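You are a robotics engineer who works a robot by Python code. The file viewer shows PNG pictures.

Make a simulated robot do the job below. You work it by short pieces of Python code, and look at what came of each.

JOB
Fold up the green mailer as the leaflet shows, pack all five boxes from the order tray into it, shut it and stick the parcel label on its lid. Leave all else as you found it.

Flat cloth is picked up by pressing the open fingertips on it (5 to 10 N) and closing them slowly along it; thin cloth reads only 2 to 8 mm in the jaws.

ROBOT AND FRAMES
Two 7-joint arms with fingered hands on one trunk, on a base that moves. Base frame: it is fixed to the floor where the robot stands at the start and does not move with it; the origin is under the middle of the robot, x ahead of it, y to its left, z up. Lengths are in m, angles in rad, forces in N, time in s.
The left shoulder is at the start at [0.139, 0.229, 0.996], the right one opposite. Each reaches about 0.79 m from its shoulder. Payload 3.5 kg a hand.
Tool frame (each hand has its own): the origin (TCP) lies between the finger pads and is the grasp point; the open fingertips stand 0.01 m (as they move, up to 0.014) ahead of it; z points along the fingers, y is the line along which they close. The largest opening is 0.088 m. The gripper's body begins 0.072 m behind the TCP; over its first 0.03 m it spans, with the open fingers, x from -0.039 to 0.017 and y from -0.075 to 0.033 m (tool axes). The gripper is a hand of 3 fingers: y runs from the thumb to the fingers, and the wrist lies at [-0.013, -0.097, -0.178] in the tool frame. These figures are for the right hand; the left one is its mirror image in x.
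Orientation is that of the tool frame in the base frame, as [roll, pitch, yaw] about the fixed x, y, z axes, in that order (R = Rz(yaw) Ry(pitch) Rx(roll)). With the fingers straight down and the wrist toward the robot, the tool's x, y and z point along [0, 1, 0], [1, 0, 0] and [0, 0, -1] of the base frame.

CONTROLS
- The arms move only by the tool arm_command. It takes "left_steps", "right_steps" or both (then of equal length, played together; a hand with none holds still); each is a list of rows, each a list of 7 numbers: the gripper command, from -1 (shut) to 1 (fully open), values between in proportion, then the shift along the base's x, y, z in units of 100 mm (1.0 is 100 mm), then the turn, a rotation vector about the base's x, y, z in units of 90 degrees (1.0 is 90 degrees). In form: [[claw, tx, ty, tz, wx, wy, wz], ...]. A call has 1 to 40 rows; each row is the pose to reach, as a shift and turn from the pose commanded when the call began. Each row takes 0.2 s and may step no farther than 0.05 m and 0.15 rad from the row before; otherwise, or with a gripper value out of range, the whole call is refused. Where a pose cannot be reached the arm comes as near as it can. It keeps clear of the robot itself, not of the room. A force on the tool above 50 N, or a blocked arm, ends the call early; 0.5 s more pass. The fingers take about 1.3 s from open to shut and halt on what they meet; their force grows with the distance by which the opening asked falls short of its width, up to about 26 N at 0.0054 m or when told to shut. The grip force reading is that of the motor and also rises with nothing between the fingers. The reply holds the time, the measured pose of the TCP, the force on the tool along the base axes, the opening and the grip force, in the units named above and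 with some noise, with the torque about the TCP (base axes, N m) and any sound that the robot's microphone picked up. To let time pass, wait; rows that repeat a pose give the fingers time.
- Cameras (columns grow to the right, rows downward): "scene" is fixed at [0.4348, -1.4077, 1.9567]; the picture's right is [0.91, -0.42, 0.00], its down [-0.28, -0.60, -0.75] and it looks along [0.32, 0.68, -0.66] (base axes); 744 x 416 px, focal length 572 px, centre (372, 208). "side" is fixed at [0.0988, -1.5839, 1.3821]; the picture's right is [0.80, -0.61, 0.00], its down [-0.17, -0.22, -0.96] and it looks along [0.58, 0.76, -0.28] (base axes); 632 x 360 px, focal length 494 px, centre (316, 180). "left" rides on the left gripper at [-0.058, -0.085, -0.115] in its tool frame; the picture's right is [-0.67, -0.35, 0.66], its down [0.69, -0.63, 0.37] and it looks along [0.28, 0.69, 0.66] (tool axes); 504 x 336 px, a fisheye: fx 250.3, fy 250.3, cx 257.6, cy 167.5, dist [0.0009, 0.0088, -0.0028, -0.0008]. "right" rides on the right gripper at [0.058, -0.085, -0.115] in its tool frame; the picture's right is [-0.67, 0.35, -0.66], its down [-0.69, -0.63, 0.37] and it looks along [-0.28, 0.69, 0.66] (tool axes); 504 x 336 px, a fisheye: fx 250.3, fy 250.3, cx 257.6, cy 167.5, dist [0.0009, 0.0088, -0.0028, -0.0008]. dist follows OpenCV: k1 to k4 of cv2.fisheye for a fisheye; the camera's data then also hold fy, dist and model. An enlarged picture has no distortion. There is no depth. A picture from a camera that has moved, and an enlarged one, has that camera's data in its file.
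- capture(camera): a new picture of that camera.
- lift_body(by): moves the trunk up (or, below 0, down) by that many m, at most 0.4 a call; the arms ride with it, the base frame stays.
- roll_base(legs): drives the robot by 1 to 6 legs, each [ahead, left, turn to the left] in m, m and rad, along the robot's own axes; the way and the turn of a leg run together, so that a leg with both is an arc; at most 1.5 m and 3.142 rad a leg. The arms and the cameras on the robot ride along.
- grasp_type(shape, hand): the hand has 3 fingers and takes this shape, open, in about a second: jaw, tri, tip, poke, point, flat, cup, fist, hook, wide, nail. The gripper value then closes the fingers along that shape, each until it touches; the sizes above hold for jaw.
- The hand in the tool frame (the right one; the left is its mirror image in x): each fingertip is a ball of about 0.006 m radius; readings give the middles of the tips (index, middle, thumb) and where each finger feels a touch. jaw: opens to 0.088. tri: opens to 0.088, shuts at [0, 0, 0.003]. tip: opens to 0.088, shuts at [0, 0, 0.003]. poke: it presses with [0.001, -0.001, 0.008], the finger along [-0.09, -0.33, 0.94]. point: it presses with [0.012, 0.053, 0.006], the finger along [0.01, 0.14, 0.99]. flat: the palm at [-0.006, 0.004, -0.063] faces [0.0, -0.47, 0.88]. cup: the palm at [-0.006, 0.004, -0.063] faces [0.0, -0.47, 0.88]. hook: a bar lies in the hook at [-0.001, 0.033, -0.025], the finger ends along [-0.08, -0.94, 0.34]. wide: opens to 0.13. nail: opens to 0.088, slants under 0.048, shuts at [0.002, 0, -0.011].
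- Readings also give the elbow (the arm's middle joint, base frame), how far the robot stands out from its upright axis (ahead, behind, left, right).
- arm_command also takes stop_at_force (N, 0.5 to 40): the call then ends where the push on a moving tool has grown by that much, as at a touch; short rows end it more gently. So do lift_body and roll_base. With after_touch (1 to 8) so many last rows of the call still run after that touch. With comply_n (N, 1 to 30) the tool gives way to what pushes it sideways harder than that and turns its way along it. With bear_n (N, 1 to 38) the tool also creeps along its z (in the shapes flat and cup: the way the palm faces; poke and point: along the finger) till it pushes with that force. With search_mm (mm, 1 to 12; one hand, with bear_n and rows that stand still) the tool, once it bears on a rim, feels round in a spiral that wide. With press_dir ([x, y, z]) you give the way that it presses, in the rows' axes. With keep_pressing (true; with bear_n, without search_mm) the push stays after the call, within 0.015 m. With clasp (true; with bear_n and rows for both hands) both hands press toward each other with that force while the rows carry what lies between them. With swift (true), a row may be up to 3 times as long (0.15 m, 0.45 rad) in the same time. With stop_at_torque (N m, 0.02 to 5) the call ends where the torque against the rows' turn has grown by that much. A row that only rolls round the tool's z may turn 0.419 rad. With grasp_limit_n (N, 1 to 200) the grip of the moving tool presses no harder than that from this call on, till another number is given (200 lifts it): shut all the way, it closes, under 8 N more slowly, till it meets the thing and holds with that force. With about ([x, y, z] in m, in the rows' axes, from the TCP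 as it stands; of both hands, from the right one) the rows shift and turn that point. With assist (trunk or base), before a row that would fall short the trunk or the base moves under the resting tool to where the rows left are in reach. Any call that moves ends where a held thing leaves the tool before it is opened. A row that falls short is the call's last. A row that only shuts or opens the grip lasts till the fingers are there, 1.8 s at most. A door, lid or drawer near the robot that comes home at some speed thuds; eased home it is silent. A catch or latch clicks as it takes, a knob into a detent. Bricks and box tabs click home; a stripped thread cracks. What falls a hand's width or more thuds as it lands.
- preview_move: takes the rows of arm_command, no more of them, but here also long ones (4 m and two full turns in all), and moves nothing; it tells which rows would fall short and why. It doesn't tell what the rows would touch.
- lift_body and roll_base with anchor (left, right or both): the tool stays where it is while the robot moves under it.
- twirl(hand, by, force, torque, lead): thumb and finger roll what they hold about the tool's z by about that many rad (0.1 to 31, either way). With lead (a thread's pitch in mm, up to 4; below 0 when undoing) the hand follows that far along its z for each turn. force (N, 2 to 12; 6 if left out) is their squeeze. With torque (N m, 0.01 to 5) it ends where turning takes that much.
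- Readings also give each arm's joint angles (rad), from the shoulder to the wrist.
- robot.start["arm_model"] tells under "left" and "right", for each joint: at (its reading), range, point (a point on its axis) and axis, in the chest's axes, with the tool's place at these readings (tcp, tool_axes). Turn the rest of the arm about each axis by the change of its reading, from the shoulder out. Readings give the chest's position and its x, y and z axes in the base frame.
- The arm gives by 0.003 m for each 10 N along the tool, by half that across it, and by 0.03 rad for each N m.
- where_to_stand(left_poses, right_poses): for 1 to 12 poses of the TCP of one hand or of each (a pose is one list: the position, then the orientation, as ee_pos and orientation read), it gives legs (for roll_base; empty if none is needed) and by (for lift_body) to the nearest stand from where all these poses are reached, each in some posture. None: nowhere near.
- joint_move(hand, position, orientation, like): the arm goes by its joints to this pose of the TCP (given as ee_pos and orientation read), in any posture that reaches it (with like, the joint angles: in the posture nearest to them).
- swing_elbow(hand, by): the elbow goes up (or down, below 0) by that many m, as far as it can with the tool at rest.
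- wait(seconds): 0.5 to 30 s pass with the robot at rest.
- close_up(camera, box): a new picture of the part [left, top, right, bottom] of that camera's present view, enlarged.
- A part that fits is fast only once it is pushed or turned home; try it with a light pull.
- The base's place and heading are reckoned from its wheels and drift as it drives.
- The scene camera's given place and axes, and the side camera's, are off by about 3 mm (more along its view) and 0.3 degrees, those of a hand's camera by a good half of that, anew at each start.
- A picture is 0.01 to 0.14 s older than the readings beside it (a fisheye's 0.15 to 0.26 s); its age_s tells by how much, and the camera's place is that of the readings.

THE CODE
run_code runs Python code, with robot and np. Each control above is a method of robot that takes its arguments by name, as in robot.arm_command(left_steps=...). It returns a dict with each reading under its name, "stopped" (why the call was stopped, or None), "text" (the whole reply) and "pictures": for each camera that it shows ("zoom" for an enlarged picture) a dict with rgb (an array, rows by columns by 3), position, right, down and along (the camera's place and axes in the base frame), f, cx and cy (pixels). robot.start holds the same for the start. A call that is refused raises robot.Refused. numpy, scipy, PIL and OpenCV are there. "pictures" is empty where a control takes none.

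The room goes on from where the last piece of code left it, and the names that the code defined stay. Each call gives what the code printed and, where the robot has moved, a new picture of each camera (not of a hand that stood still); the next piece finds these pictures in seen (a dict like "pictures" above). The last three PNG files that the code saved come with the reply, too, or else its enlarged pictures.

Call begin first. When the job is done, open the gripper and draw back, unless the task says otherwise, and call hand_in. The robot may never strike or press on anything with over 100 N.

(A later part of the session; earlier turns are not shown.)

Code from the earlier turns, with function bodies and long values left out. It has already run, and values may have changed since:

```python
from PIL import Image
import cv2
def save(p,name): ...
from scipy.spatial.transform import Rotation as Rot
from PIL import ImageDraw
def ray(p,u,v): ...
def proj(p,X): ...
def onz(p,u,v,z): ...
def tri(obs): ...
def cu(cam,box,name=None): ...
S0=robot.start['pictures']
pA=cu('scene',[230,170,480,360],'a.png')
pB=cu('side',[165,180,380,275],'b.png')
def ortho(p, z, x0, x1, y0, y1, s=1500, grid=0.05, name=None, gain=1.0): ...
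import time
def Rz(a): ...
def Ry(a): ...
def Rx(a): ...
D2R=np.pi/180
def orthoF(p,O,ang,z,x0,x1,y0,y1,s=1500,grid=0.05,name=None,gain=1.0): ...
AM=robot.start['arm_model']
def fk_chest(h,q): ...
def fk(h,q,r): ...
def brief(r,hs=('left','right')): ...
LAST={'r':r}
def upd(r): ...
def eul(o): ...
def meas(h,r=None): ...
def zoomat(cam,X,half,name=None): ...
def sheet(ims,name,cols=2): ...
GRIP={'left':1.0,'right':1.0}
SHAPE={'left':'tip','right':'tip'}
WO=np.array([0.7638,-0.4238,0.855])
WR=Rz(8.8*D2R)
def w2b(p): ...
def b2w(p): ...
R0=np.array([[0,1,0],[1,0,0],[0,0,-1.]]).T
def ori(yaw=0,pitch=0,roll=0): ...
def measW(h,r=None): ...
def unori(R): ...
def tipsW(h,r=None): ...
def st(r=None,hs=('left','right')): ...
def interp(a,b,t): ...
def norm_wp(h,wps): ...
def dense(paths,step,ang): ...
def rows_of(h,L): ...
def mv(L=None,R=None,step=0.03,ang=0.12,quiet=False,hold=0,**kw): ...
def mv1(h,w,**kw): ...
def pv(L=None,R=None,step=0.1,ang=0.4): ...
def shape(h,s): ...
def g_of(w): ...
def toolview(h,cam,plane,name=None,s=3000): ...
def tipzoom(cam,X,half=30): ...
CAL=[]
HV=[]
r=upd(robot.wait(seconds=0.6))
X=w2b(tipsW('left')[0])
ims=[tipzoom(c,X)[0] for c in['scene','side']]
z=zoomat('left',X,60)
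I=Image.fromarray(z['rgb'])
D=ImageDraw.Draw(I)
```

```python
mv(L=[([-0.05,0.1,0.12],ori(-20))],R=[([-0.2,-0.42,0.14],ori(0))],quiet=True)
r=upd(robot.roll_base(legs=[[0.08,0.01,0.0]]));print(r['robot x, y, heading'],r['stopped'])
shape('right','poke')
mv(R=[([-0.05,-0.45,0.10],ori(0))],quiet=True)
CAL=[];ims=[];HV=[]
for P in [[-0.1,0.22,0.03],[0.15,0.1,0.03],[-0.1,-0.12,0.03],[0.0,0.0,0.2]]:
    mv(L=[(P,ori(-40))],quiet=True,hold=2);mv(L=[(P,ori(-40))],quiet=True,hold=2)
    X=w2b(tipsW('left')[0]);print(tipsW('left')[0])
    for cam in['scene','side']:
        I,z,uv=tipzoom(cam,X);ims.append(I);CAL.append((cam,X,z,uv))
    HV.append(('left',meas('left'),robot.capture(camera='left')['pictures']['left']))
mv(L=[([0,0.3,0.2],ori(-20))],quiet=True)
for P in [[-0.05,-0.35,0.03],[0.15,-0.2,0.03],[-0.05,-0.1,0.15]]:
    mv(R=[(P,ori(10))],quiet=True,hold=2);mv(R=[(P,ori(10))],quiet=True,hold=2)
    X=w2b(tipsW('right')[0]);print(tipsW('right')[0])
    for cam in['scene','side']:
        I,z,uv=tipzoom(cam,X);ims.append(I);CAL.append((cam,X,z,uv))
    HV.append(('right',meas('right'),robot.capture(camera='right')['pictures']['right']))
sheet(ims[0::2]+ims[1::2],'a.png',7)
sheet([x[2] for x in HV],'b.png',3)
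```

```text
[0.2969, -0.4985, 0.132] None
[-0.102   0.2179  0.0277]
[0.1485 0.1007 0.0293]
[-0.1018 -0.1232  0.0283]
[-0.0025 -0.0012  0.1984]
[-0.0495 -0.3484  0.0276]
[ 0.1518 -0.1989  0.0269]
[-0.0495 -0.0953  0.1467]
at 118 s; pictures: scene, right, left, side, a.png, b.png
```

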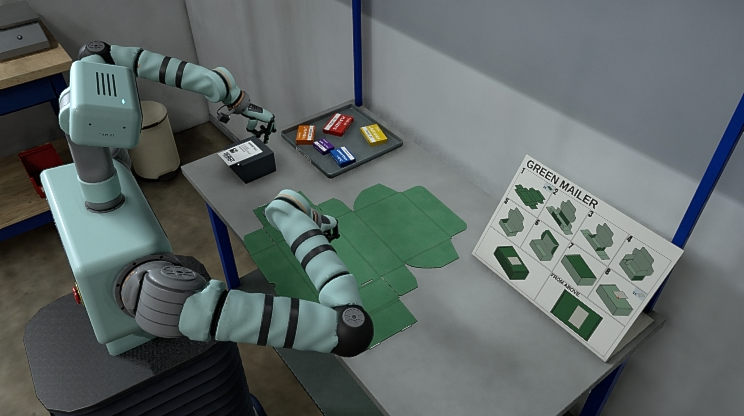

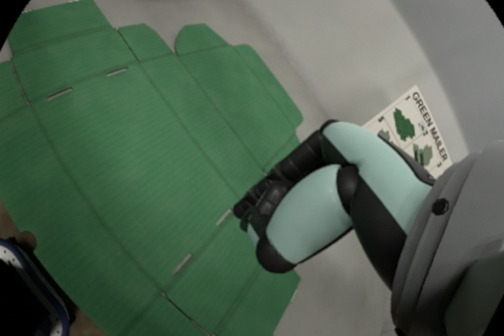

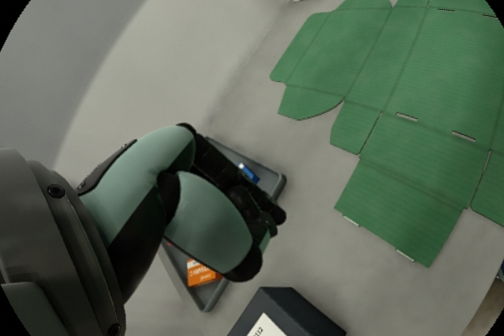

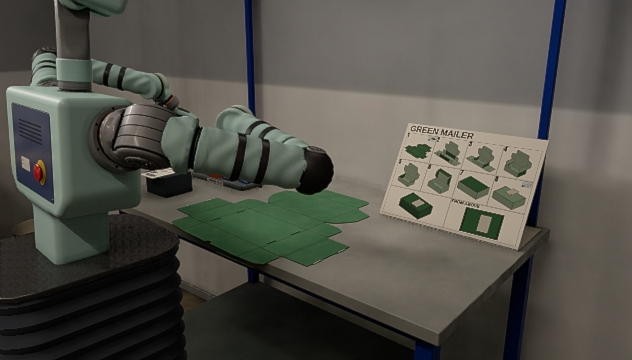

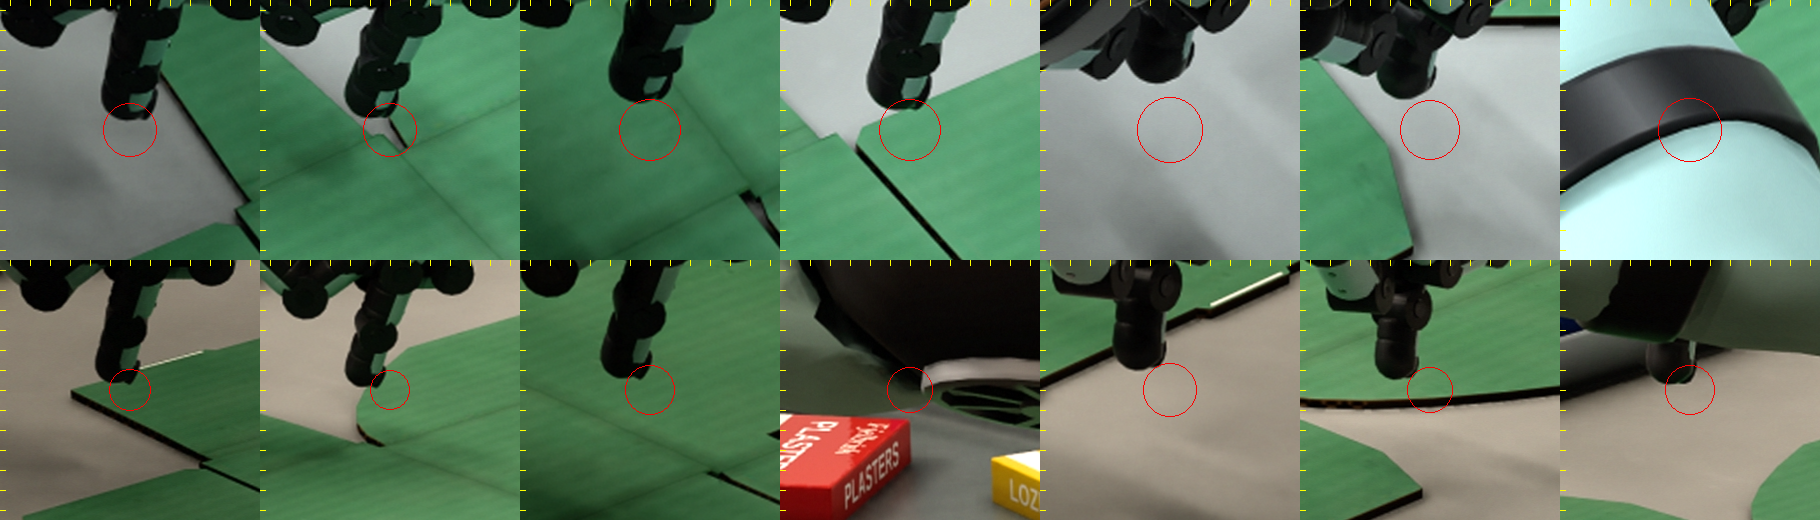

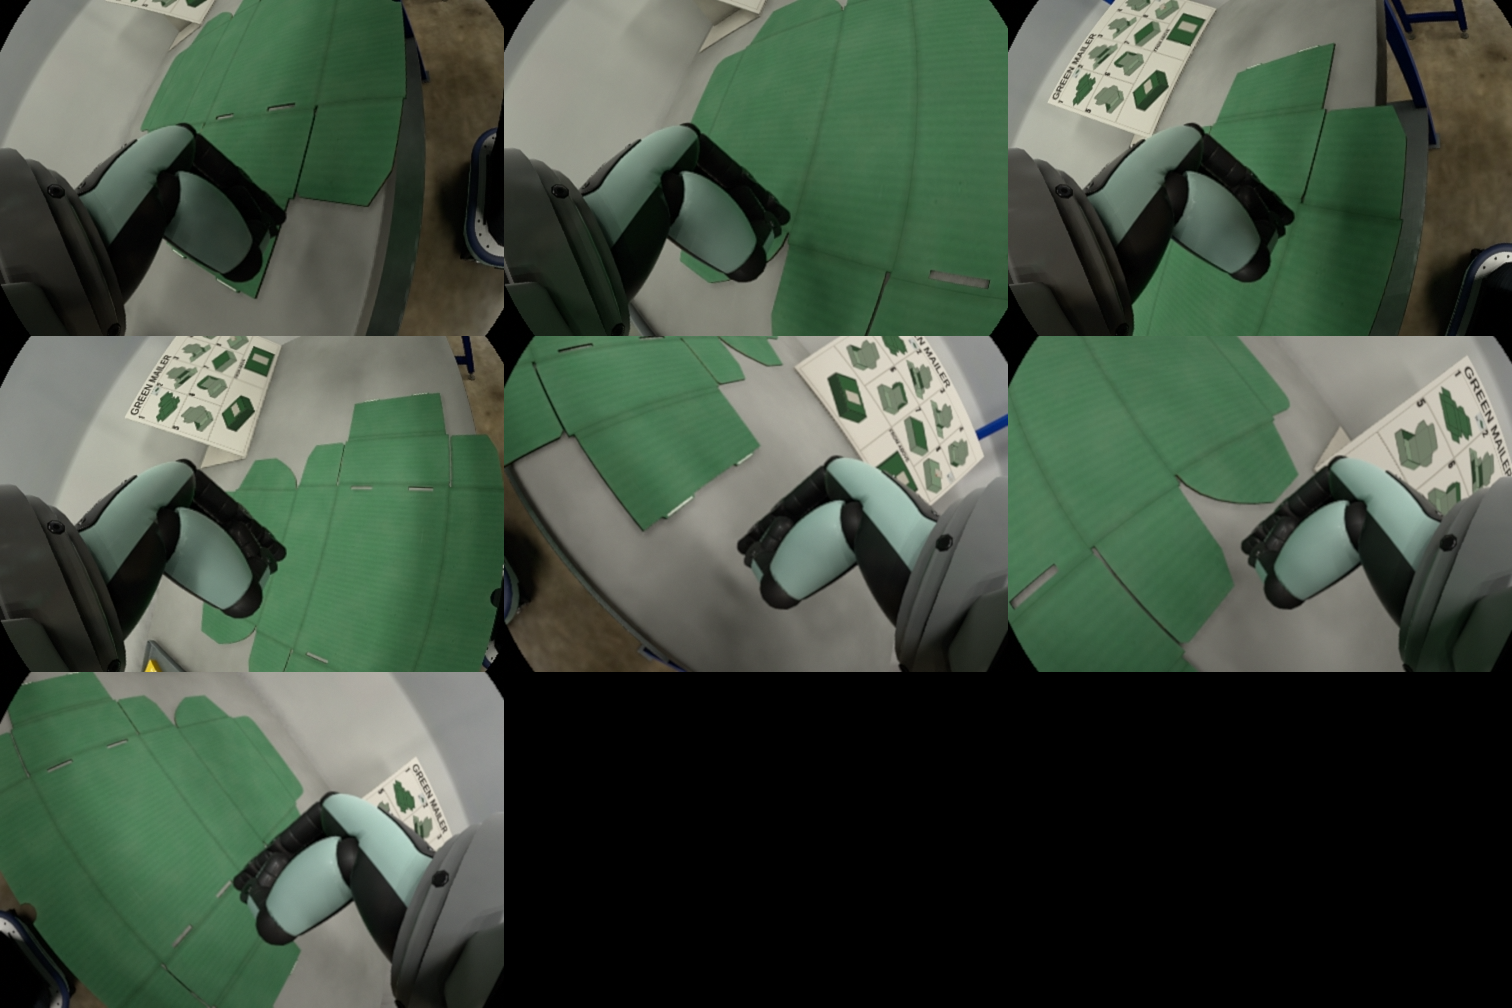

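```python
from scipy.optimize import least_squares
from scipy.ndimage import map_coordinates
T=0.003
def mir(P): return [(x,-y) for x,y in P]
earF=[(-0.086,0.1265),(-0.086,0.2015),(-0.091,0.206),(-0.1435,0.206),(-0.1555,0.180),(-0.1595,0.1265)]
earB=[(-x,y) for x,y in earF]
lidf=[(0.1645,0.1187),(0.1655,0.127),(0.171,0.140),(0.181,0.153),(0.196,0.165),(0.214,0.177),(0.233,0.187),(0.294,0.187),(0.318,0.1187)]
inner=[(-0.081,0.2143),(-0.078,0.290),(-0.060,0.290),(-0.059,0.293),(-0.030,0.293),(-0.029,0.290),(0.029,0.290),(0.030,0.293),(0.059,0.293),(0.060,0.290),(0.078,0.290),(0.081,0.2143)]
PAN={ # name:(parent, hinge point, outward dir, polygon)
'base':(None,None,None,[(-0.0837,-0.13),(-0.0837,0.13),(0.0837,0.13),(0.0837,-0.13)]),
'front':('base',(-0.0837,0),(-1,0),[(-0.0837,-0.1265),(-0.1612,-0.1265),(-0.1612,-0.011),(-0.153,-0.007),(-0.150,0),(-0.153,0.007),(-0.1612,0.011),(-0.1612,0.1265),(-0.0837,0.1265)]),
'back':('base',(0.0837,0),(1,0),[(0.0837,-0.1265),(0.1615,-0.1265),(0.1615,0.1265),(0.0837,0.1265)]),
'lid':('back',(0.1615,0),(1,0),[(0.1615,-0.1187),(0.325,-0.1187),(0.325,0.1187),(0.1615,0.1187)]),
'tuck':('lid',(0.325,0),(1,0),[(0.325,-0.114),(0.376,-0.114),(0.3905,-0.108),(0.3965,-0.094),(0.3965,0.094),(0.3905,0.108),(0.376,0.114),(0.325,0.114)])}
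for s,n,f in[(1,'L',lambda P:P),(-1,'R',mir)]:
    PAN['ef'+n]=('front',(0,s*0.1265),(0,s),f(earF));PAN['eb'+n]=('back',(0,s*0.1265),(0,s),f(earB))
    PAN['lf'+n]=('lid',(0,s*0.1187),(0,s),f(lidf))
    PAN['s'+n]=('base',(0,s*0.13),(0,s),f([(-0.085,0.13),(-0.085,0.208),(0.085,0.208),(0.085,0.13)]))
    PAN['t'+n]=('s'+n,(0,s*0.208),(0,s),f([(-0.081,0.208),(-0.081,0.2143),(0.081,0.2143),(0.081,0.208)]))
    PAN['i'+n]=('t'+n,(0,s*0.2143),(0,s),f(inner))
BOX={'x':0.,'y':0.,'yaw':0.,'z':0.,'pitch':0.,'roll':0.};BOX.update({k:0. for k in PAN if k!='base'})
def ptf(B=None):
    B=B or BOX;out={'base':(Rz(B['yaw']*D2R)@Ry(B['pitch']*D2R)@Rx(B['roll']*D2R),np.array([B['x'],B['y'],B['z']+T/2]))}
    for k,(par,hp,d,_) in PAN.items():
        if par is None: continue
        Rp,tp=out[par];ax=np.cross([d[0],d[1],0],[0,0,1.]);Rr=Rot.from_rotvec(ax*B[k]*D2R).as_matrix();hp=np.array([*hp,0.])
        out[k]=(Rp@Rr,Rp@(hp-Rr@hp)+tp)
    return out
def ppt(k,x,y,z=0,B=None):
    R,t=ptf(B)[k];return R@np.array([x,y,z])+t
# outline samples of flat blank
def outline():
    S=[]
    polys={k:np.array(v[3]) for k,v in PAN.items()}
    def inside(q): return any(cv2.pointPolygonTest(P.astype(np.float32)*1000,(float(q[0]*1000),float(q[1]*1000)),False)>=0 for P in polys.values())
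    for k,P in polys.items():
        for a,b in zip(P,np.roll(P,-1,0)):
            L=np.linalg.norm(b-a)
            if L<0.025: continue
            n=np.array([(b-a)[1],-(b-a)[0]])/L
            for t in np.arange(0.006,L-0.005,0.008):
                q=a+(b-a)*t/L
                for sg in(1,-1):
                    if not inside(q+sg*n*0.004) and not inside(q+sg*n*0.012): S.append((*q,*(sg*n)))
    return np.array(S)
OL=outline();print(len(OL))
HMASK={'left':np.array([(0,135),(90,160),(130,120),(200,110),(295,195),(295,235),(262,300),(150,300),(135,336),(0,336)],np.float32)}
HMASK['right']=np.array([(520-x,y) for x,y in HMASK['left']],np.float32)
def green(p):
    a=p['rgb'].astype(float);return (a[...,1]-0.5*(a[...,0]+a[...,2]))
TOOLCAM={}
for h in['left','right']:
    L=[(R.T@(p['position']-q),np.array([p['right'],p['down'],p['along']])@R) for hh,(q,R),p in HV if hh==h]
    TOOLCAM[h]=(np.mean([l[0] for l in L],0),np.mean([l[1] for l in L],0));print(h,TOOLCAM[h][0],np.std([l[0] for l in L],0))
CORR={c:np.zeros(6) for c in['scene','side','left','right']}
def fix(p,cam,C=None):
    c=(C or CORR)[cam];A=np.array([p['right'],p['down'],p['along']],float)
    q=dict(p);q['position']=np.array(p['position'])+c[:3]@A;A2=Rot.from_rotvec(c[3:]).as_matrix()@A
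    q['right'],q['down'],q['along']=A2;return q
tipobs={0:(128,93),2:(111,91),4:(120,72),6:(121,81),8:(119,52),10:(107,71),1:(116,101),3:(104,106),5:(104,94),9:(99,83),11:(96,96),13:(110,98)}
VIEWS=[(h,p) for h,_,p in HV]+[('scene',pA),('side',pB)]
def unpack(x): return {c:x[6*i:6*i+6] for i,c in enumerate(['scene','side','left','right'])},x[24:28]
def blank3(b,q): return np.c_[q,np.zeros(len(q))]@Rz(b[2]).T+[b[0],b[1],b[3]]
x=np.zeros(28);x[24:28]=[0.7638,-0.4238,8.8*D2R,0.8545]
def tipres(C):
    return np.concatenate([(proj(fix(CAL[i][2],CAL[i][0],C),CAL[i][1])[0]-(np.array(CAL[i][3])+np.array(o)-130))/CAL[i][2]['f']*1.3/0.001 for i,o in tipobs.items()])
def prior(C): return np.concatenate([C[c]/(np.array([.01]*3+[.012]*3) if c in('scene','side') else np.array([.002]*3+[.004]*3)) for c in C])
x=least_squares(lambda x:np.r_[tipres(unpack(x)[0]),prior(unpack(x)[0]),(x[24:]-[0.7638,-0.4238,8.8*D2R,0.8545])*1000],x).x
print(tipres(unpack(x)[0]))
for it,rng in enumerate([0.014,0.008,0.004,0.003]):
    C,b=unpack(x);OBS=[]
    for cam,p in VIEWS:
        q=fix(p,cam,C);G=green(p);ts=np.linspace(-rng,rng,41)
        for s in OL:
            uv=proj(q,blank3(b,s[:2]+ts[:,None]*s[2:]))
            H,W=G.shape
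            if uv.min()<3 or uv[:,0].max()>W-4 or uv[:,1].max()>H-4: continue
            if cam in HMASK and (cv2.pointPolygonTest(HMASK[cam],tuple(map(float,uv[20])),True)>-6 or np.hypot(*(uv[20]-[257,167]))>265): continue
            g=map_coordinates(G,[uv[:,1],uv[:,0]],order=1)
            if g[:4].mean()<12 or g[-4:].mean()>g[:4].mean()*0.5: continue
            mid=(g[:4].mean()+g[-4:].mean())/2;j=np.argmax(g<mid)
            if j==0: continue
            f=(g[j-1]-mid)/(g[j-1]-g[j]);e=uv[j-1]*(1-f)+uv[j]*f
            tg=np.diff(proj(q,blank3(b,s[:2]+np.array([[-.002],[.002]])*np.array([-s[3],s[2]]))),axis=0)[0];nn=np.array([-tg[1],tg[0]])/np.linalg.norm(tg)
            OBS.append((VIEWS.index((cam,p)) if False else [id(v[1]) for v in VIEWS].index(id(p)),*s[:2],*e,*nn))
    OBS=np.array(OBS)
    def edres(x):
        C,b=unpack(x);out=[]
        for i,(cam,p) in enumerate(VIEWS):
            o=OBS[OBS[:,0]==i]
            if len(o)==0: continue
            X=blank3(b,o[:,1:3]);q=fix(p,cam,C);d=np.linalg.norm(X-q['position'],axis=1)
            out.append(((proj(q,X)-o[:,3:5])*o[:,5:7]).sum(1)/p['f']*d/0.001)
        return np.concatenate(out)
    x=least_squares(lambda x:np.r_[edres(x)*0.5,tipres(unpack(x)[0]),prior(unpack(x)[0]),(x[27]-0.8545)/0.0005],x,loss='soft_l1').x
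    print(len(OBS),np.sqrt(np.mean(edres(x)**2)),np.sqrt(np.mean(tipres(unpack(x)[0])**2)),x[24:26],x[26]/D2R,x[27])
CORR,b=unpack(x);print(CORR,tipres(CORR))
```

```text
211
left [-0.0568 -0.0847 -0.1156] [0.0006 0.001  0.0008]
right [ 0.0589 -0.0853 -0.1155] [0.0011 0.0008 0.0006]
[-0.6404 -0.2681  0.5032 -0.3991  0.6406 -0.1732 -0.5264  0.4096 -0.3538
  0.2327  0.4083  0.1921 -0.6841  0.1802  0.4246 -0.4839  0.9153 -0.474
 -0.3003  0.407   0.5257  0.2461 -0.8228  0.12  ]
776 0.8958974673664848 0.7102178372871907 [ 0.7615 -0.4341] 8.477697834315421 0.8542059469509405
809 0.5502685549452403 0.8154303197187407 [ 0.7618 -0.4346] 8.462662233804014 0.8541210912923493
765 0.43913062797533564 0.8213001826408365 [ 0.7618 -0.4346] 8.470441802735023 0.8541208475891047
715 0.3577612191109952 0.8161397569215596 [ 0.7618 -0.4347] 8.478863012432278 0.8541204380650405
{'scene': array([ 0.0014,  0.0111, -0.0088, -0.0004, -0.0016, -0.0057]), 'side': array([ 0.003 ,  0.0079, -0.0078, -0.0001, -0.0031, -0.0011]), 'left': array([ 0.0007, -0.003 ,  0.0007,  0.0015, -0.0003, -0.0008]), 'right': array([ 0.0005,  0.0005, -0.0021,  0.0045, -0.0001,  0.0017])} [-1.3175 -0.3776  0.5457 -0.9896  0.3947  0.0154 -1.1156 -0.3092  0.1355
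  0.7002  1.1006 -0.2154 -1.5732  0.5667  0.5557 -0.4004  0.4206  0.3107
  0.1595  1.4996  1.3188  0.5732 -1.2828  0.204 ]
at 118 s; pictures: none, as the robot has not moved
```

```python
WO=np.array([0.7618,-0.4347,0.8512]);WR=Rz(8.48*D2R)
def cap(cam): return fix(robot.capture(camera=cam)['pictures'][cam],cam)
def zoomW(cam,X,half):
    p=fix(S0[cam],cam) if cam in('scene','side') else cap(cam)
    u,v=proj(p,w2b(X))[0];H,W=p['rgb'].shape[:2];hh=half*H/W
    u=np.clip(u,half,W-half);v=np.clip(v,hh,H-hh)
    return fix(cu(cam,[u-half,v-hh,u+half,v+hh]),cam)
def overlay(p,B=None,names=None,gain=1.4,scale=1,tips=True):
    im=np.clip(p['rgb']*gain,0,255).astype(np.uint8)
    if scale!=1: im=cv2.resize(im,None,fx=scale,fy=scale,interpolation=cv2.INTER_CUBIC)
    I=Image.fromarray(im);D=ImageDraw.Draw(I);F=ptf(B)
    for k in (PAN if names is None else names):
        P=np.array(PAN[k][3]);P=np.r_[P,P[:1]];Q=np.concatenate([np.linspace(a,b,max(2,int(np.linalg.norm(b-a)/0.008))) for a,b in zip(P[:-1],P[1:])])
        X=w2b(np.c_[Q,np.zeros(len(Q))]@F[k][0].T+F[k][1])
        ok=((X-p['position'])@p['along'])>0.01
        for (u,v),o in zip((proj(p,X)+0.5)*scale-0.5,ok):
            if o: D.ellipse([u-0.6,v-0.6,u+0.6,v+0.6],fill=(255,40,255))
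    return I
PICS={}
def look(c=None,half=110,cams=('scene','side'),hands=(),names=None,name='a.png',gain=1.4):
    c=[BOX['x'],BOX['y'],0.05] if c is None else c;ims=[]
    for cam in cams: PICS[cam]=zoomW(cam,c,half*(1 if cam=='scene' else 0.95));ims.append(overlay(PICS[cam],names=names,gain=gain))
    for h in hands: PICS[h]=cap(h);ims.append(overlay(PICS[h],names=names,scale=1.476,gain=gain))
    sheet(ims,name)
def tipoff(h,i=0): return np.array(LAST['r'][h+'_fingertips'][i])
def attip(h,P,R,i=0,g=None,off=None): return (np.array(P,float)-R@(tipoff(h,i) if off is None else np.array(off)),R,g)
def press(h,n,**kw):
    r=upd(robot.arm_command(**{h+'_steps':[[GRIP[h],0,0,0,0,0,0]]*kw.pop('rows',8)},bear_n=n,keep_pressing=True,press_dir=[0,0,-1],**kw));st(r,[h]);return r
shape('left','jaw');shape('right','point')
mv(R=[([-0.2,-0.2,0.12],ori(20,15))],quiet=True)
mv(L=[([-0.01,0.04,0.1],ori(-70),g_of(0.08)),([-0.01,0.04,0.025],ori(-70))])
mv(L=[([-0.01,0.04,0.005],ori(-70))],step=0.003,stop_at_force=3)
press('left',10)
Rr=ori(35,35)
pv(R=[attip('right',[-0.19,-0.07,0.05],Rr),attip('right',[-0.19,-0.07,-0.02],Rr),attip('right',[-0.148,-0.06,-0.02],Rr),attip('right',[-0.13,-0.06,0.05],Rr),attip('right',[-0.05,-0.06,0.06],Rr)])
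mv(R=[attip('right',[-0.19,-0.07,0.05],Rr)])
look(hands=('left','right'))
```

```text
t=125.7 stop=None
 l p=[-0.0101  0.0376  0.0259] o=[-70.    0.3  -0.1] F=[-0.1  0.3 -0.7] w=0.0787 g=0.0 tip0=[ 0.0009 -0.0072  0.0238]
  > left joints allow a turn about the tool's z of: [0.0, 0.0]
t=127.7 stop=stopped in row 8 (left hand): the force on the tool changed by as much as was asked; the commanded pose now lies on the row's line, as far along as the tool got
 l p=[-0.0085  0.0378  0.0116] o=[-69.9   0.1   0.4] F=[ 0.1 -0.4  0.6] w=0.0786 g=0.0 tip0=[ 0.0025 -0.007   0.0092]
  > left_touch: [-, [0.0058, 0.0477, 0.01], -]
  > left joints allow a turn about the tool's z of: [0.0, 0.0]
  > stopped in row 8 (left hand): the force on the tool changed by as much as was asked; the commanded pose now lies on the row's line, as far along as the tool got
t=129.5 stop=None
 l p=[-0.0085  0.0378  0.0114] o=[-70.2   0.8   0.3] F=[-2.1  1.4 10.7] w=0.0794 g=0.1 tip0=[ 0.0023 -0.007   0.0096]
  > left_mean force: [-1.47, 0.54, 9.21]
  > left_still pressing with: 10
  > left_touch: [-, [0.0081, 0.048, 0.0102], -]
  > right_mean force: [-0.19, 0.08, 0.05]
  > left joints allow a turn about the tool's z of: [0.0, 0.0]
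6 rows: right hand would fall short: row 1, 2, 3, 4, 5, 6 (row 1: joint 4 at its end (1 is at the shoulder); short by 0.086 m and 0.314 rad; another posture of the arm reaches the last pose; with assist the robot looks for a place from which the rows are in reach)
right fingertips at the last pose, as now bent (base frame): [[0.721, -0.501, 0.91], [0.68, -0.568, 0.916], [0.693, -0.524, 0.913]]
t=130.2 stop=None
 r p=[-0.093  -0.1239  0.1401] o=[13.5  5.4  0.5] F=[1.1 1.3 0. ] w=0.0000 g=0.1 tip0=[-0.0445 -0.1     0.1455]
  > left_still pressing with: 10
  > left_touch: [-, [0.0078, 0.0479, 0.0086], [0.0003, -0.0461, 0.008]]
  > right hand out of reach, approached as far as the arm can: row 1 (row 1: joint 4 at its end (1 is at the shoulder); short by 0.027 m and 0.105 rad)
  > right joints allow a turn about the tool's z of: [0.175, -5.585]
at 130 s; pictures: scene, right, left, side, a.png
```

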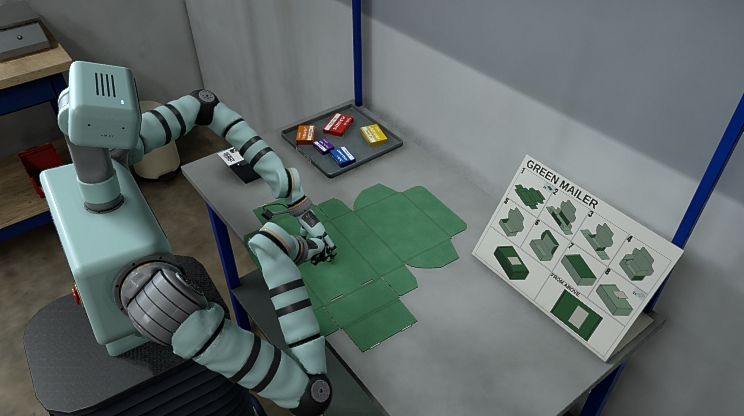

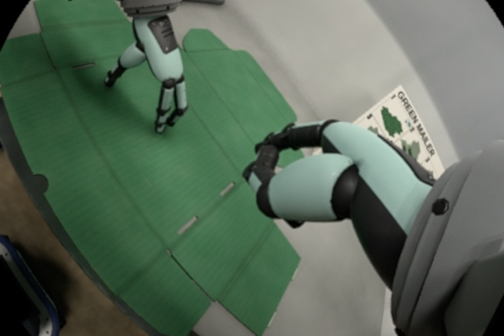

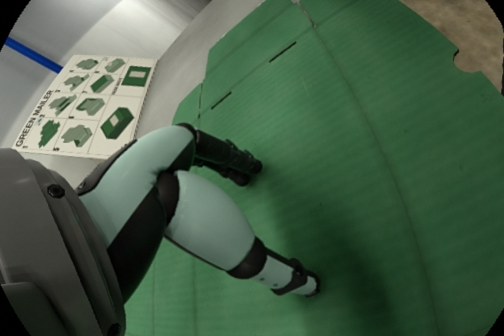

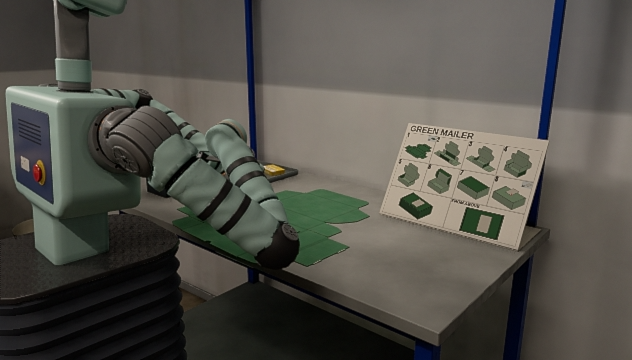

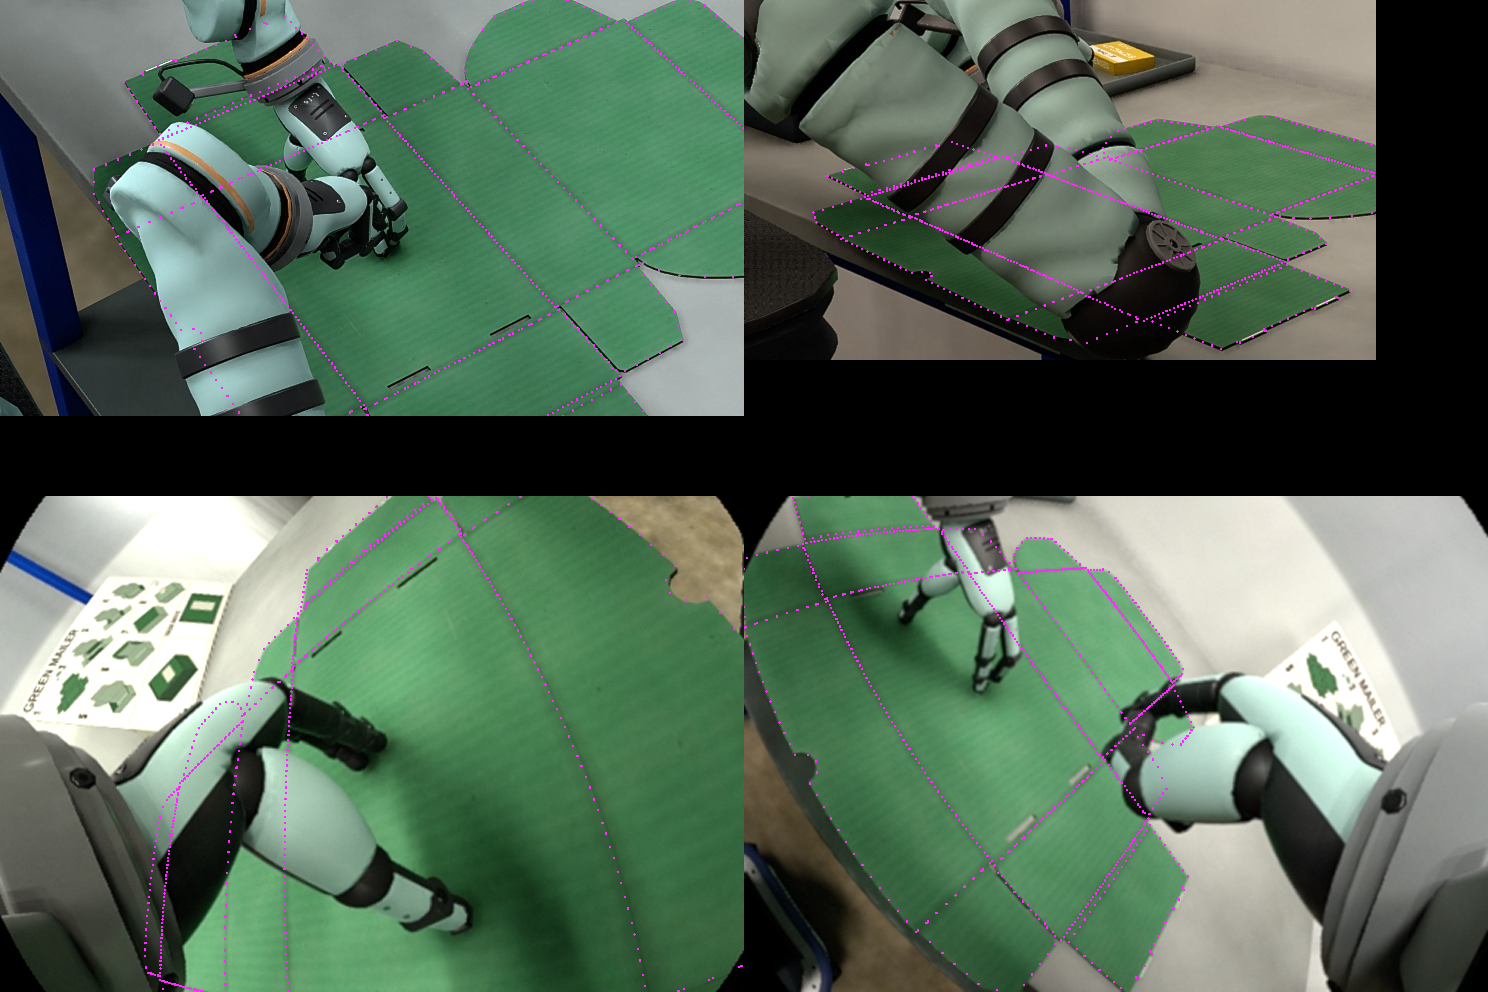

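```python
def chestW(r=None):
    r=r or LAST['r'];return b2w(r['chest position']),WR.T@np.array(r['chest axes']).T
def fkW(h,q,ch=None):
    c,C=ch or chestW();p,R,pts,axs=fk_chest(h,q);return C@p+c,C@R,pts@C.T+c,axs@C.T
def ik(h,P,R,q0=None,ch=None,it=60,elb=None):
    ch=ch or chestW();lim=np.array(AM[h]['range']);q=np.array(LAST['r'][h+'_joint angles'] if q0 is None else q0,float)
    for _ in range(it):
        p,Q,pts,axs=fkW(h,q,ch);e=np.r_[P-p,0.2*Rot.from_matrix(R@Q.T).as_rotvec()]
        if np.linalg.norm(e)<2e-4: break
        J=np.r_[np.cross(axs,p-pts).T,0.2*axs.T]
        w=np.ones(7)
        for k in range(3):
            Jw=J*w;dq=w*(Jw.T@np.linalg.solve(Jw@Jw.T+1e-4*np.eye(6),e))
            bad=((q<=lim[:,0]+0.031)&(dq<0))|((q>=lim[:,1]-0.031)&(dq>0))
            if not bad.any():break
            w[bad]=0
        dq*=min(1,0.3/max(np.abs(dq).max(),1e-9));q=np.clip(q+dq,lim[:,0]+0.03,lim[:,1]-0.03)
    return q,np.linalg.norm(e),pts
def postures(h,P,R,n=25,ch=None):
    lim=np.array(AM[h]['range']);rs=np.random.RandomState(0);out=[]
    for i in range(n):
        q,e,pts=ik(h,P,R,lim[:,0]+(lim[:,1]-lim[:,0])*(0.15+0.7*rs.rand(7)),ch)
        if e<1e-3: out.append((np.minimum(q-lim[:,0],lim[:,1]-q).min(),q,pts[3]))
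    out.sort(key=lambda o:-o[0]);return out
def arm(h):
    r=LAST['r'];print(h,'q',np.array(r[h+'_joint angles']),'elbow',b2w(r[h+'_elbow']),'trunk',r['trunk travel left (down, up)'])
arm('left');arm('right');print(chestW());print(fkW('right',LAST['r']['right_joint angles'])[2])
t0=time.time()
for yaw,pitch in[(35,35),(60,35),(20,35)]:
    P,R,_=attip('right',[-0.15,-0.06,-0.02],ori(yaw,pitch))
    print(yaw,pitch)
    for o in postures('right',P,R,16)[:5]: print('  %.2f'%o[0],o[1],o[2])
print(time.time()-t0)
```

```text
left q [ 1.428  0.808 -1.716  1.728  1.473 -0.476  0.218] elbow [-0.1325  0.3642  0.3292] trunk [-0.274, 0.18]
right q [ 0.593  0.654 -0.545  2.512  1.288 -2.292  1.702] elbow [-0.2633 -0.3909  0.1459] trunk [-0.274, 0.18]
(array([-0.4711,  0.0042,  0.3473]), array([[ 0.996 ,  0.0138,  0.0884],
       [-0.0137,  0.9999, -0.0012],
       [-0.0884,  0.0001,  0.9961]]))
[[-0.438  -0.1683  0.3443]
 [-0.4276 -0.2348  0.3467]
 [-0.3859 -0.2861  0.2851]
 [-0.265  -0.3901  0.1443]
 [-0.2272 -0.3153  0.1909]
 [-0.2047 -0.163   0.3097]
 [-0.1685 -0.1539  0.2692]]
35 35
  0.38 [-0.5063  0.2281 -0.3639  2.1312  1.0568 -0.4824 -0.8454] [-0.5933 -0.2839  0.0866]
  0.38 [-0.5035  0.2357 -0.3687  2.1314  1.047  -0.4744 -0.8345] [-0.5927 -0.2861  0.0866]
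  0.38 [-0.4885  0.2755 -0.3942  2.1324  0.9912 -0.4336 -0.7723] [-0.589  -0.2977  0.0871]
  0.38 [-0.4099  0.447  -0.5157  2.1376  0.5613 -0.2831 -0.2999] [-0.5667 -0.3466  0.0922]
  0.38 [-0.4059  0.4538 -0.5211  2.1377  0.5347 -0.2787 -0.2705] [-0.5655 -0.3485  0.0925]
60 35
  0.53 [-0.2895  0.1712 -0.1028  1.9864  1.6531 -1.2057 -0.9991] [-0.5273 -0.2816  0.0583]
  0.52 [-0.2337  0.4553 -0.309   1.9904 -1.9044  0.8469  1.6608] [-0.5105 -0.3588  0.0773]
  0.50 [ 0.1667  0.9954 -0.9673  2.0121 -0.2818  0.083   0.8321] [-0.3971 -0.4743  0.1625]
  0.50 [ 0.2148  1.0209 -1.032   2.0138  0.4152  0.0883  0.1567] [-0.3864 -0.4777  0.1696]
  0.50 [ 0.2172  1.022  -1.0351  2.0139  0.4421  0.0894  0.1304] [-0.3859 -0.4779  0.1699]
20 35
  0.37 [-0.6211  0.1116 -0.4792  2.1395  0.2432 -0.2476 -0.286 ] [-0.6218 -0.2408  0.0998]
  0.37 [-0.6131  0.1277 -0.4888  2.1402  0.1646 -0.2446 -0.1975] [-0.6204 -0.2457  0.099 ]
  0.37 [-0.5663  0.2146 -0.5435  2.1428 -0.2552 -0.2583  0.2903] [-0.6112 -0.2723  0.0954]
  0.37 [-0.5522  0.2388 -0.5597  2.1437 -0.3556 -0.271   0.4145] [-0.608  -0.2797  0.0946]
  0.37 [-0.5279  0.2789 -0.5877  2.1454 -0.4986 -0.2989  0.6006] [-0.6022 -0.2919  0.0934]
2.061846971511841
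at 130 s; pictures: none, as the robot has not moved
```

```python
mv(R=[([-0.07,-0.25,0.12],ori(30,10))])
r=upd(robot.swing_elbow(hand='right',by=0.15));arm('right')
Rr=ori(45,45)
W1=[attip('right',[-0.12,-0.2,0.07],ori(45,30)),attip('right',[-0.19,-0.12,0.02],Rr),attip('right',[-0.19,-0.09,-0.02],Rr)]
pv(R=W1+[attip('right',[-0.148,-0.06,-0.02],Rr),attip('right',[-0.13,-0.06,0.05],Rr),attip('right',[-0.05,-0.06,0.06],Rr)],step=0.04,ang=0.15)
```

```text
t=132.5 stop=None
 r p=[-0.0725 -0.2494  0.1227] o=[29.8 10.2 -0.1] F=[ 0.7 -1.3 -0.4] w=0.0000 g=0.0 tip0=[-0.0332 -0.2131  0.1324]
  > left_still pressing with: 10
  > left_touch: [-, [0.0085, 0.0478, 0.0106], -]
  > right joints allow a turn about the tool's z of: [1.571, -4.712]
right q [ 0.206  1.314 -0.258  2.365  1.232 -1.045  0.744] elbow [-0.3802 -0.522   0.2666] trunk [-0.274, 0.18]
16 rows: every row is in reach
right fingertips at the last pose, as now bent (base frame): [[0.722, -0.501, 0.909], [0.693, -0.574, 0.902], [0.698, -0.528, 0.906]]
at 134 s; pictures: scene, right, side
```

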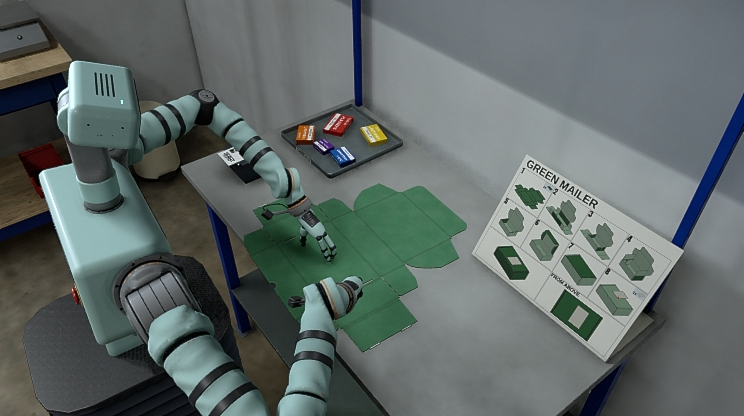

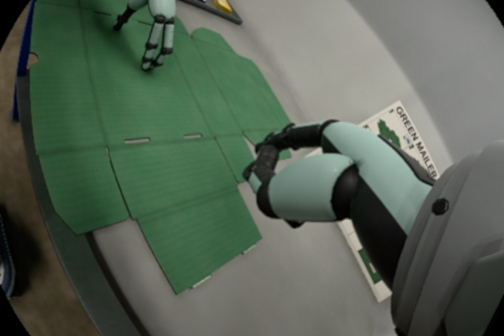

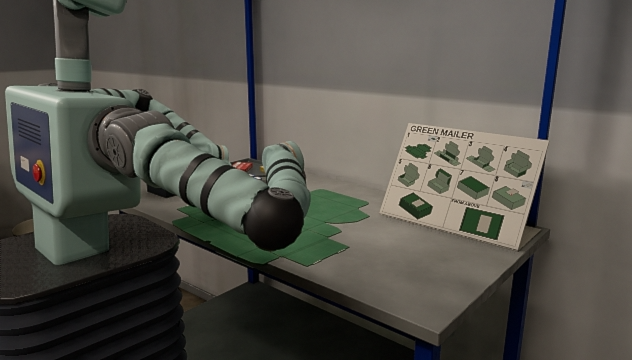

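```python
def handcaps(sh,w=0.088):
    C=[('wrist',(-0.013,-0.097,-0.178),(-0.013,-0.09,-0.168),0.05),('ring',(-0.013,-0.058,-0.123),(-0.013,-0.056,-0.121),0.036),('cam',(0.062,-0.093,-0.122),(0.055,-0.09,-0.12),0.02),
       ('palm',(0.002,-0.04,-0.10),(0.006,0.020,-0.071),0.012),('palm',(-0.026,-0.04,-0.10),(-0.016,0.022,-0.072),0.012)]
    I=(0.008,0.026,-0.066);M=(-0.014,0.028,-0.068);TB=(0,-0.024,-0.075)
    def ch(n,pts,rs):
        for a,b,r in zip(pts[:-1],pts[1:],rs): C.append((n,a,b,r))
    def fing(n,a,b): 
        m=tuple(np.array(a)*0.22+np.array(b)*0.78);ch(n,[a,m,b],[0.0072,0.006])
    curl=[M,(-0.012,0.026,-0.024),(-0.010,0.002,-0.026),(-0.008,-0.004,-0.044)]
    if sh=='point':
        fing('index',I,(0.012,0.053,0));ch('mid',curl,[0.007]*3);ch('thumb',[TB,(0.005,-0.013,-0.042),(0.01,0.009,-0.020),(0.014,0.026,-0.023)],[0.012,0.007,0.007])
    elif sh=='poke':
        fing('index',I,(0.002,0,0.002));ch('mid',curl,[0.007]*3);ch('thumb',[TB,(0,-0.036,-0.044),(0.002,-0.015,-0.020),(0.005,-0.003,-0.035)],[0.012,0.007,0.007])
    elif sh=='flat':
        fing('index',I,(0.010,0.082,-0.020));fing('mid',M,(-0.008,0.088,-0.016));ch('thumb',[(0.012,-0.02,-0.078),(0.028,0.008,-0.057),(0.033,0.048,-0.039)],[0.012,0.007])
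    else:
        y=w/2+0.006
        fing('index',I,(0.005 if sh=='jaw' else 0,y,0.003))
        if sh=='jaw': ch('mid',[M,(-0.012,0.028+0.6*(y-0.005),-0.027-0.2*y),(-0.01,y+0.009,-0.008),(-0.009,y,0.003)],[0.007,0.007,0.006])
        else: ch('mid',curl,[0.007]*3)
        ch('thumb',[TB,(0,-0.018-0.35*y,-0.043),(0,-y*0.85-0.003,-0.014),(0,-y,0.002)],[0.012,0.007,0.006])
    return C
def handpts(h,sh,w=0.088):
    N=[];P=[];Rr=[]
    for n,a,b,r in handcaps(sh,w):
        k=max(2,int(np.linalg.norm(np.subtract(a,b))/0.004))
        for q in np.linspace(a,b,k): N.append(n);P.append(q*[1 if h=='right' else -1,1,1]);Rr.append(r)
    return np.array(N),np.array(P),np.array(Rr)
def polydist(P,Q):
    a=P[None];b=np.roll(P,-1,0)[None];q=Q[:,None,:]
    t=np.clip(((q-a)*(b-a)).sum(2)/((b-a)**2).sum(2),0,1);d=np.linalg.norm(q-(a+t[...,None]*(b-a)),axis=2).min(1)
    with np.errstate(all='ignore'):
        c=((a[...,1]>q[...,1])!=(b[...,1]>q[...,1]))&(q[...,0]<(b[...,0]-a[...,0])*(q[...,1]-a[...,1])/(b[...,1]-a[...,1])+a[...,0])
    return np.where(c.sum(1)%2==1,0,d)
def edgeX(Y): return -0.139-0.047*Y
def clear(h,p,R,B=None,sh=None,w=None,lim=0.008,other=None):
    N,P,r=handpts(h,sh or SHAPE[h],(GRIP[h]+1)/2*0.088 if w is None else w);X=P@R.T+p;F=ptf(B);out={}
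    def add(k,d):
        for n in set(N[d<lim]): out[n+':'+k]=round(float(d[N==n].min())*1000,1)
    for k in PAN:
        L=(X-F[k][1])@F[k][0];add(k,np.hypot(polydist(np.array(PAN[k][3]),L[:,:2]),L[:,2])-r-T/2)
    add('table',np.hypot(np.maximum(edgeX(X[:,1])-X[:,0],0),np.maximum(X[:,2],0))-r)
    if other is not None:
        o='left' if h=='right' else 'right';po,Ro=measW(o) if other is True else other[:2]
        N2,P2,r2=handpts(o,SHAPE[o],(GRIP[o]+1)/2*0.088);X2=P2@Ro.T+po
        add('other',(np.linalg.norm(X[:,None]-X2[None],axis=2)-r2[None]).min(1)-r-0.01)
    return out
def wb(**k): return {**BOX,**k}
def arcF(th,rho=0.062,y=-0.06,off=0.0075):
    return ppt('front',-0.0837-rho,y,-off,wb(front=th))
for w in W1+[attip('right',[-0.148,-0.06,-0.02],Rr)]: print(clear('right',w[0],w[1],other=True))
for th in[10,30,60,90,110,130]:
    w=attip('right',arcF(th),Rr);print(th,clear('right',w[0],w[1],wb(front=th),other=True))
```

```text
{}
{}
{}
{'mid:front': -0.3, 'palm:front': 6.8, 'index:front': 2.6, 'mid:efR': 5.1, 'index:table': 5.7}
10 {'mid:front': -6.2, 'index:front': -7.4, 'mid:efR': 6.3, 'index:table': 4.8}
30 {'mid:front': -1.0, 'index:front': -1.7, 'mid:efR': 7.9}
60 {'mid:front': 7.4, 'index:front': -0.0}
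90 {'mid:front': 7.4, 'index:front': -0.1}
110 {'mid:front': 6.1, 'index:front': -0.2}
130 {'mid:front': 3.9, 'index:front': -0.3}
at 134 s; pictures: none, as the robot has not moved
```

```python
Rr=ori(25,45)
W1=[attip('right',[-0.12,-0.2,0.06],ori(35,30)),attip('right',[-0.185,-0.12,0.02],Rr),attip('right',[-0.185,-0.09,-0.02],Rr),attip('right',[-0.150,-0.07,-0.02],Rr)]
for w in W1: print(clear('right',w[0],w[1],other=True))
ARC=[attip('right',arcF(th,y=-0.07),Rr) for th in range(10,131,10)]
for th,w in zip(range(10,131,10),ARC): print(th,clear('right',w[0],w[1],wb(front=th),other=True))
r=pv(R=W1+ARC,step=0.04,ang=0.15)
if 'every row' in r['text']:
    mv(R=W1[:3]);mv(R=W1[3:],step=0.01,stop_at_force=4);arm('right')
    look(c=[-0.12,-0.07,0],hands=('left','right'))
```

```text
{}
{}
{}
{'index:front': 6.1}
10 {'mid:front': 5.8, 'index:front': -5.3, 'index:table': 5.2}
20 {'index:front': -2.4}
30 {'index:front': 0.0}
40 {'index:front': 0.0}
50 {'index:front': -0.0}
60 {'index:front': -0.1}
70 {'index:front': -0.1}
80 {'index:front': -0.2}
90 {'index:front': -0.2}
100 {'index:front': -0.2}
110 {'index:front': -0.3}
120 {'index:front': -0.3}
130 {'index:front': -0.3}
24 rows: every row is in reach
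right fingertips at the last pose, as now bent (base frame): [[0.724, -0.51, 0.903], [0.672, -0.569, 0.896], [0.692, -0.528, 0.9]]
t=137.0 stop=None
 r p=[-0.2139 -0.1148 -0.0623] o=[25.2 44.7  0.2] F=[-0.4 -1.1 -0.5] w=0.0000 g=0.1 tip0=[-0.1851 -0.088  -0.0248]
  > left_still pressing with: 10
  > left_touch: [-, [0.0067, 0.0484, 0.0105], [0.0, -0.0469, 0.0079]]
  > right joints allow a turn about the tool's z of: [0.0, -4.189]
t=139.1 stop=None
 r p=[-0.1774 -0.0972 -0.0542] o=[25.1 45.2 -0.2] F=[-0.7 -0.7 -0.2] w=0.0000 g=0.1 tip0=[-0.1492 -0.0708 -0.0173]
  > left_still pressing with: 10
  > left_touch: [[-0.0046, 0.0409, 0.0099], [0.0078, 0.0428, 0.0104], [-0.0015, -0.0439, 0.0085]]
  > right_touch: [[0.0112, 0.0554, -0.0197], -, -]
  > right joints allow a turn about the tool's z of: [0.349, -4.014]
right q [-0.508  0.333 -0.524  2.021  0.192  0.106 -0.234] elbow [-0.5947 -0.3112  0.0965] trunk [-0.274, 0.18]
at 139 s; pictures: scene, right, left, side, a.png
```

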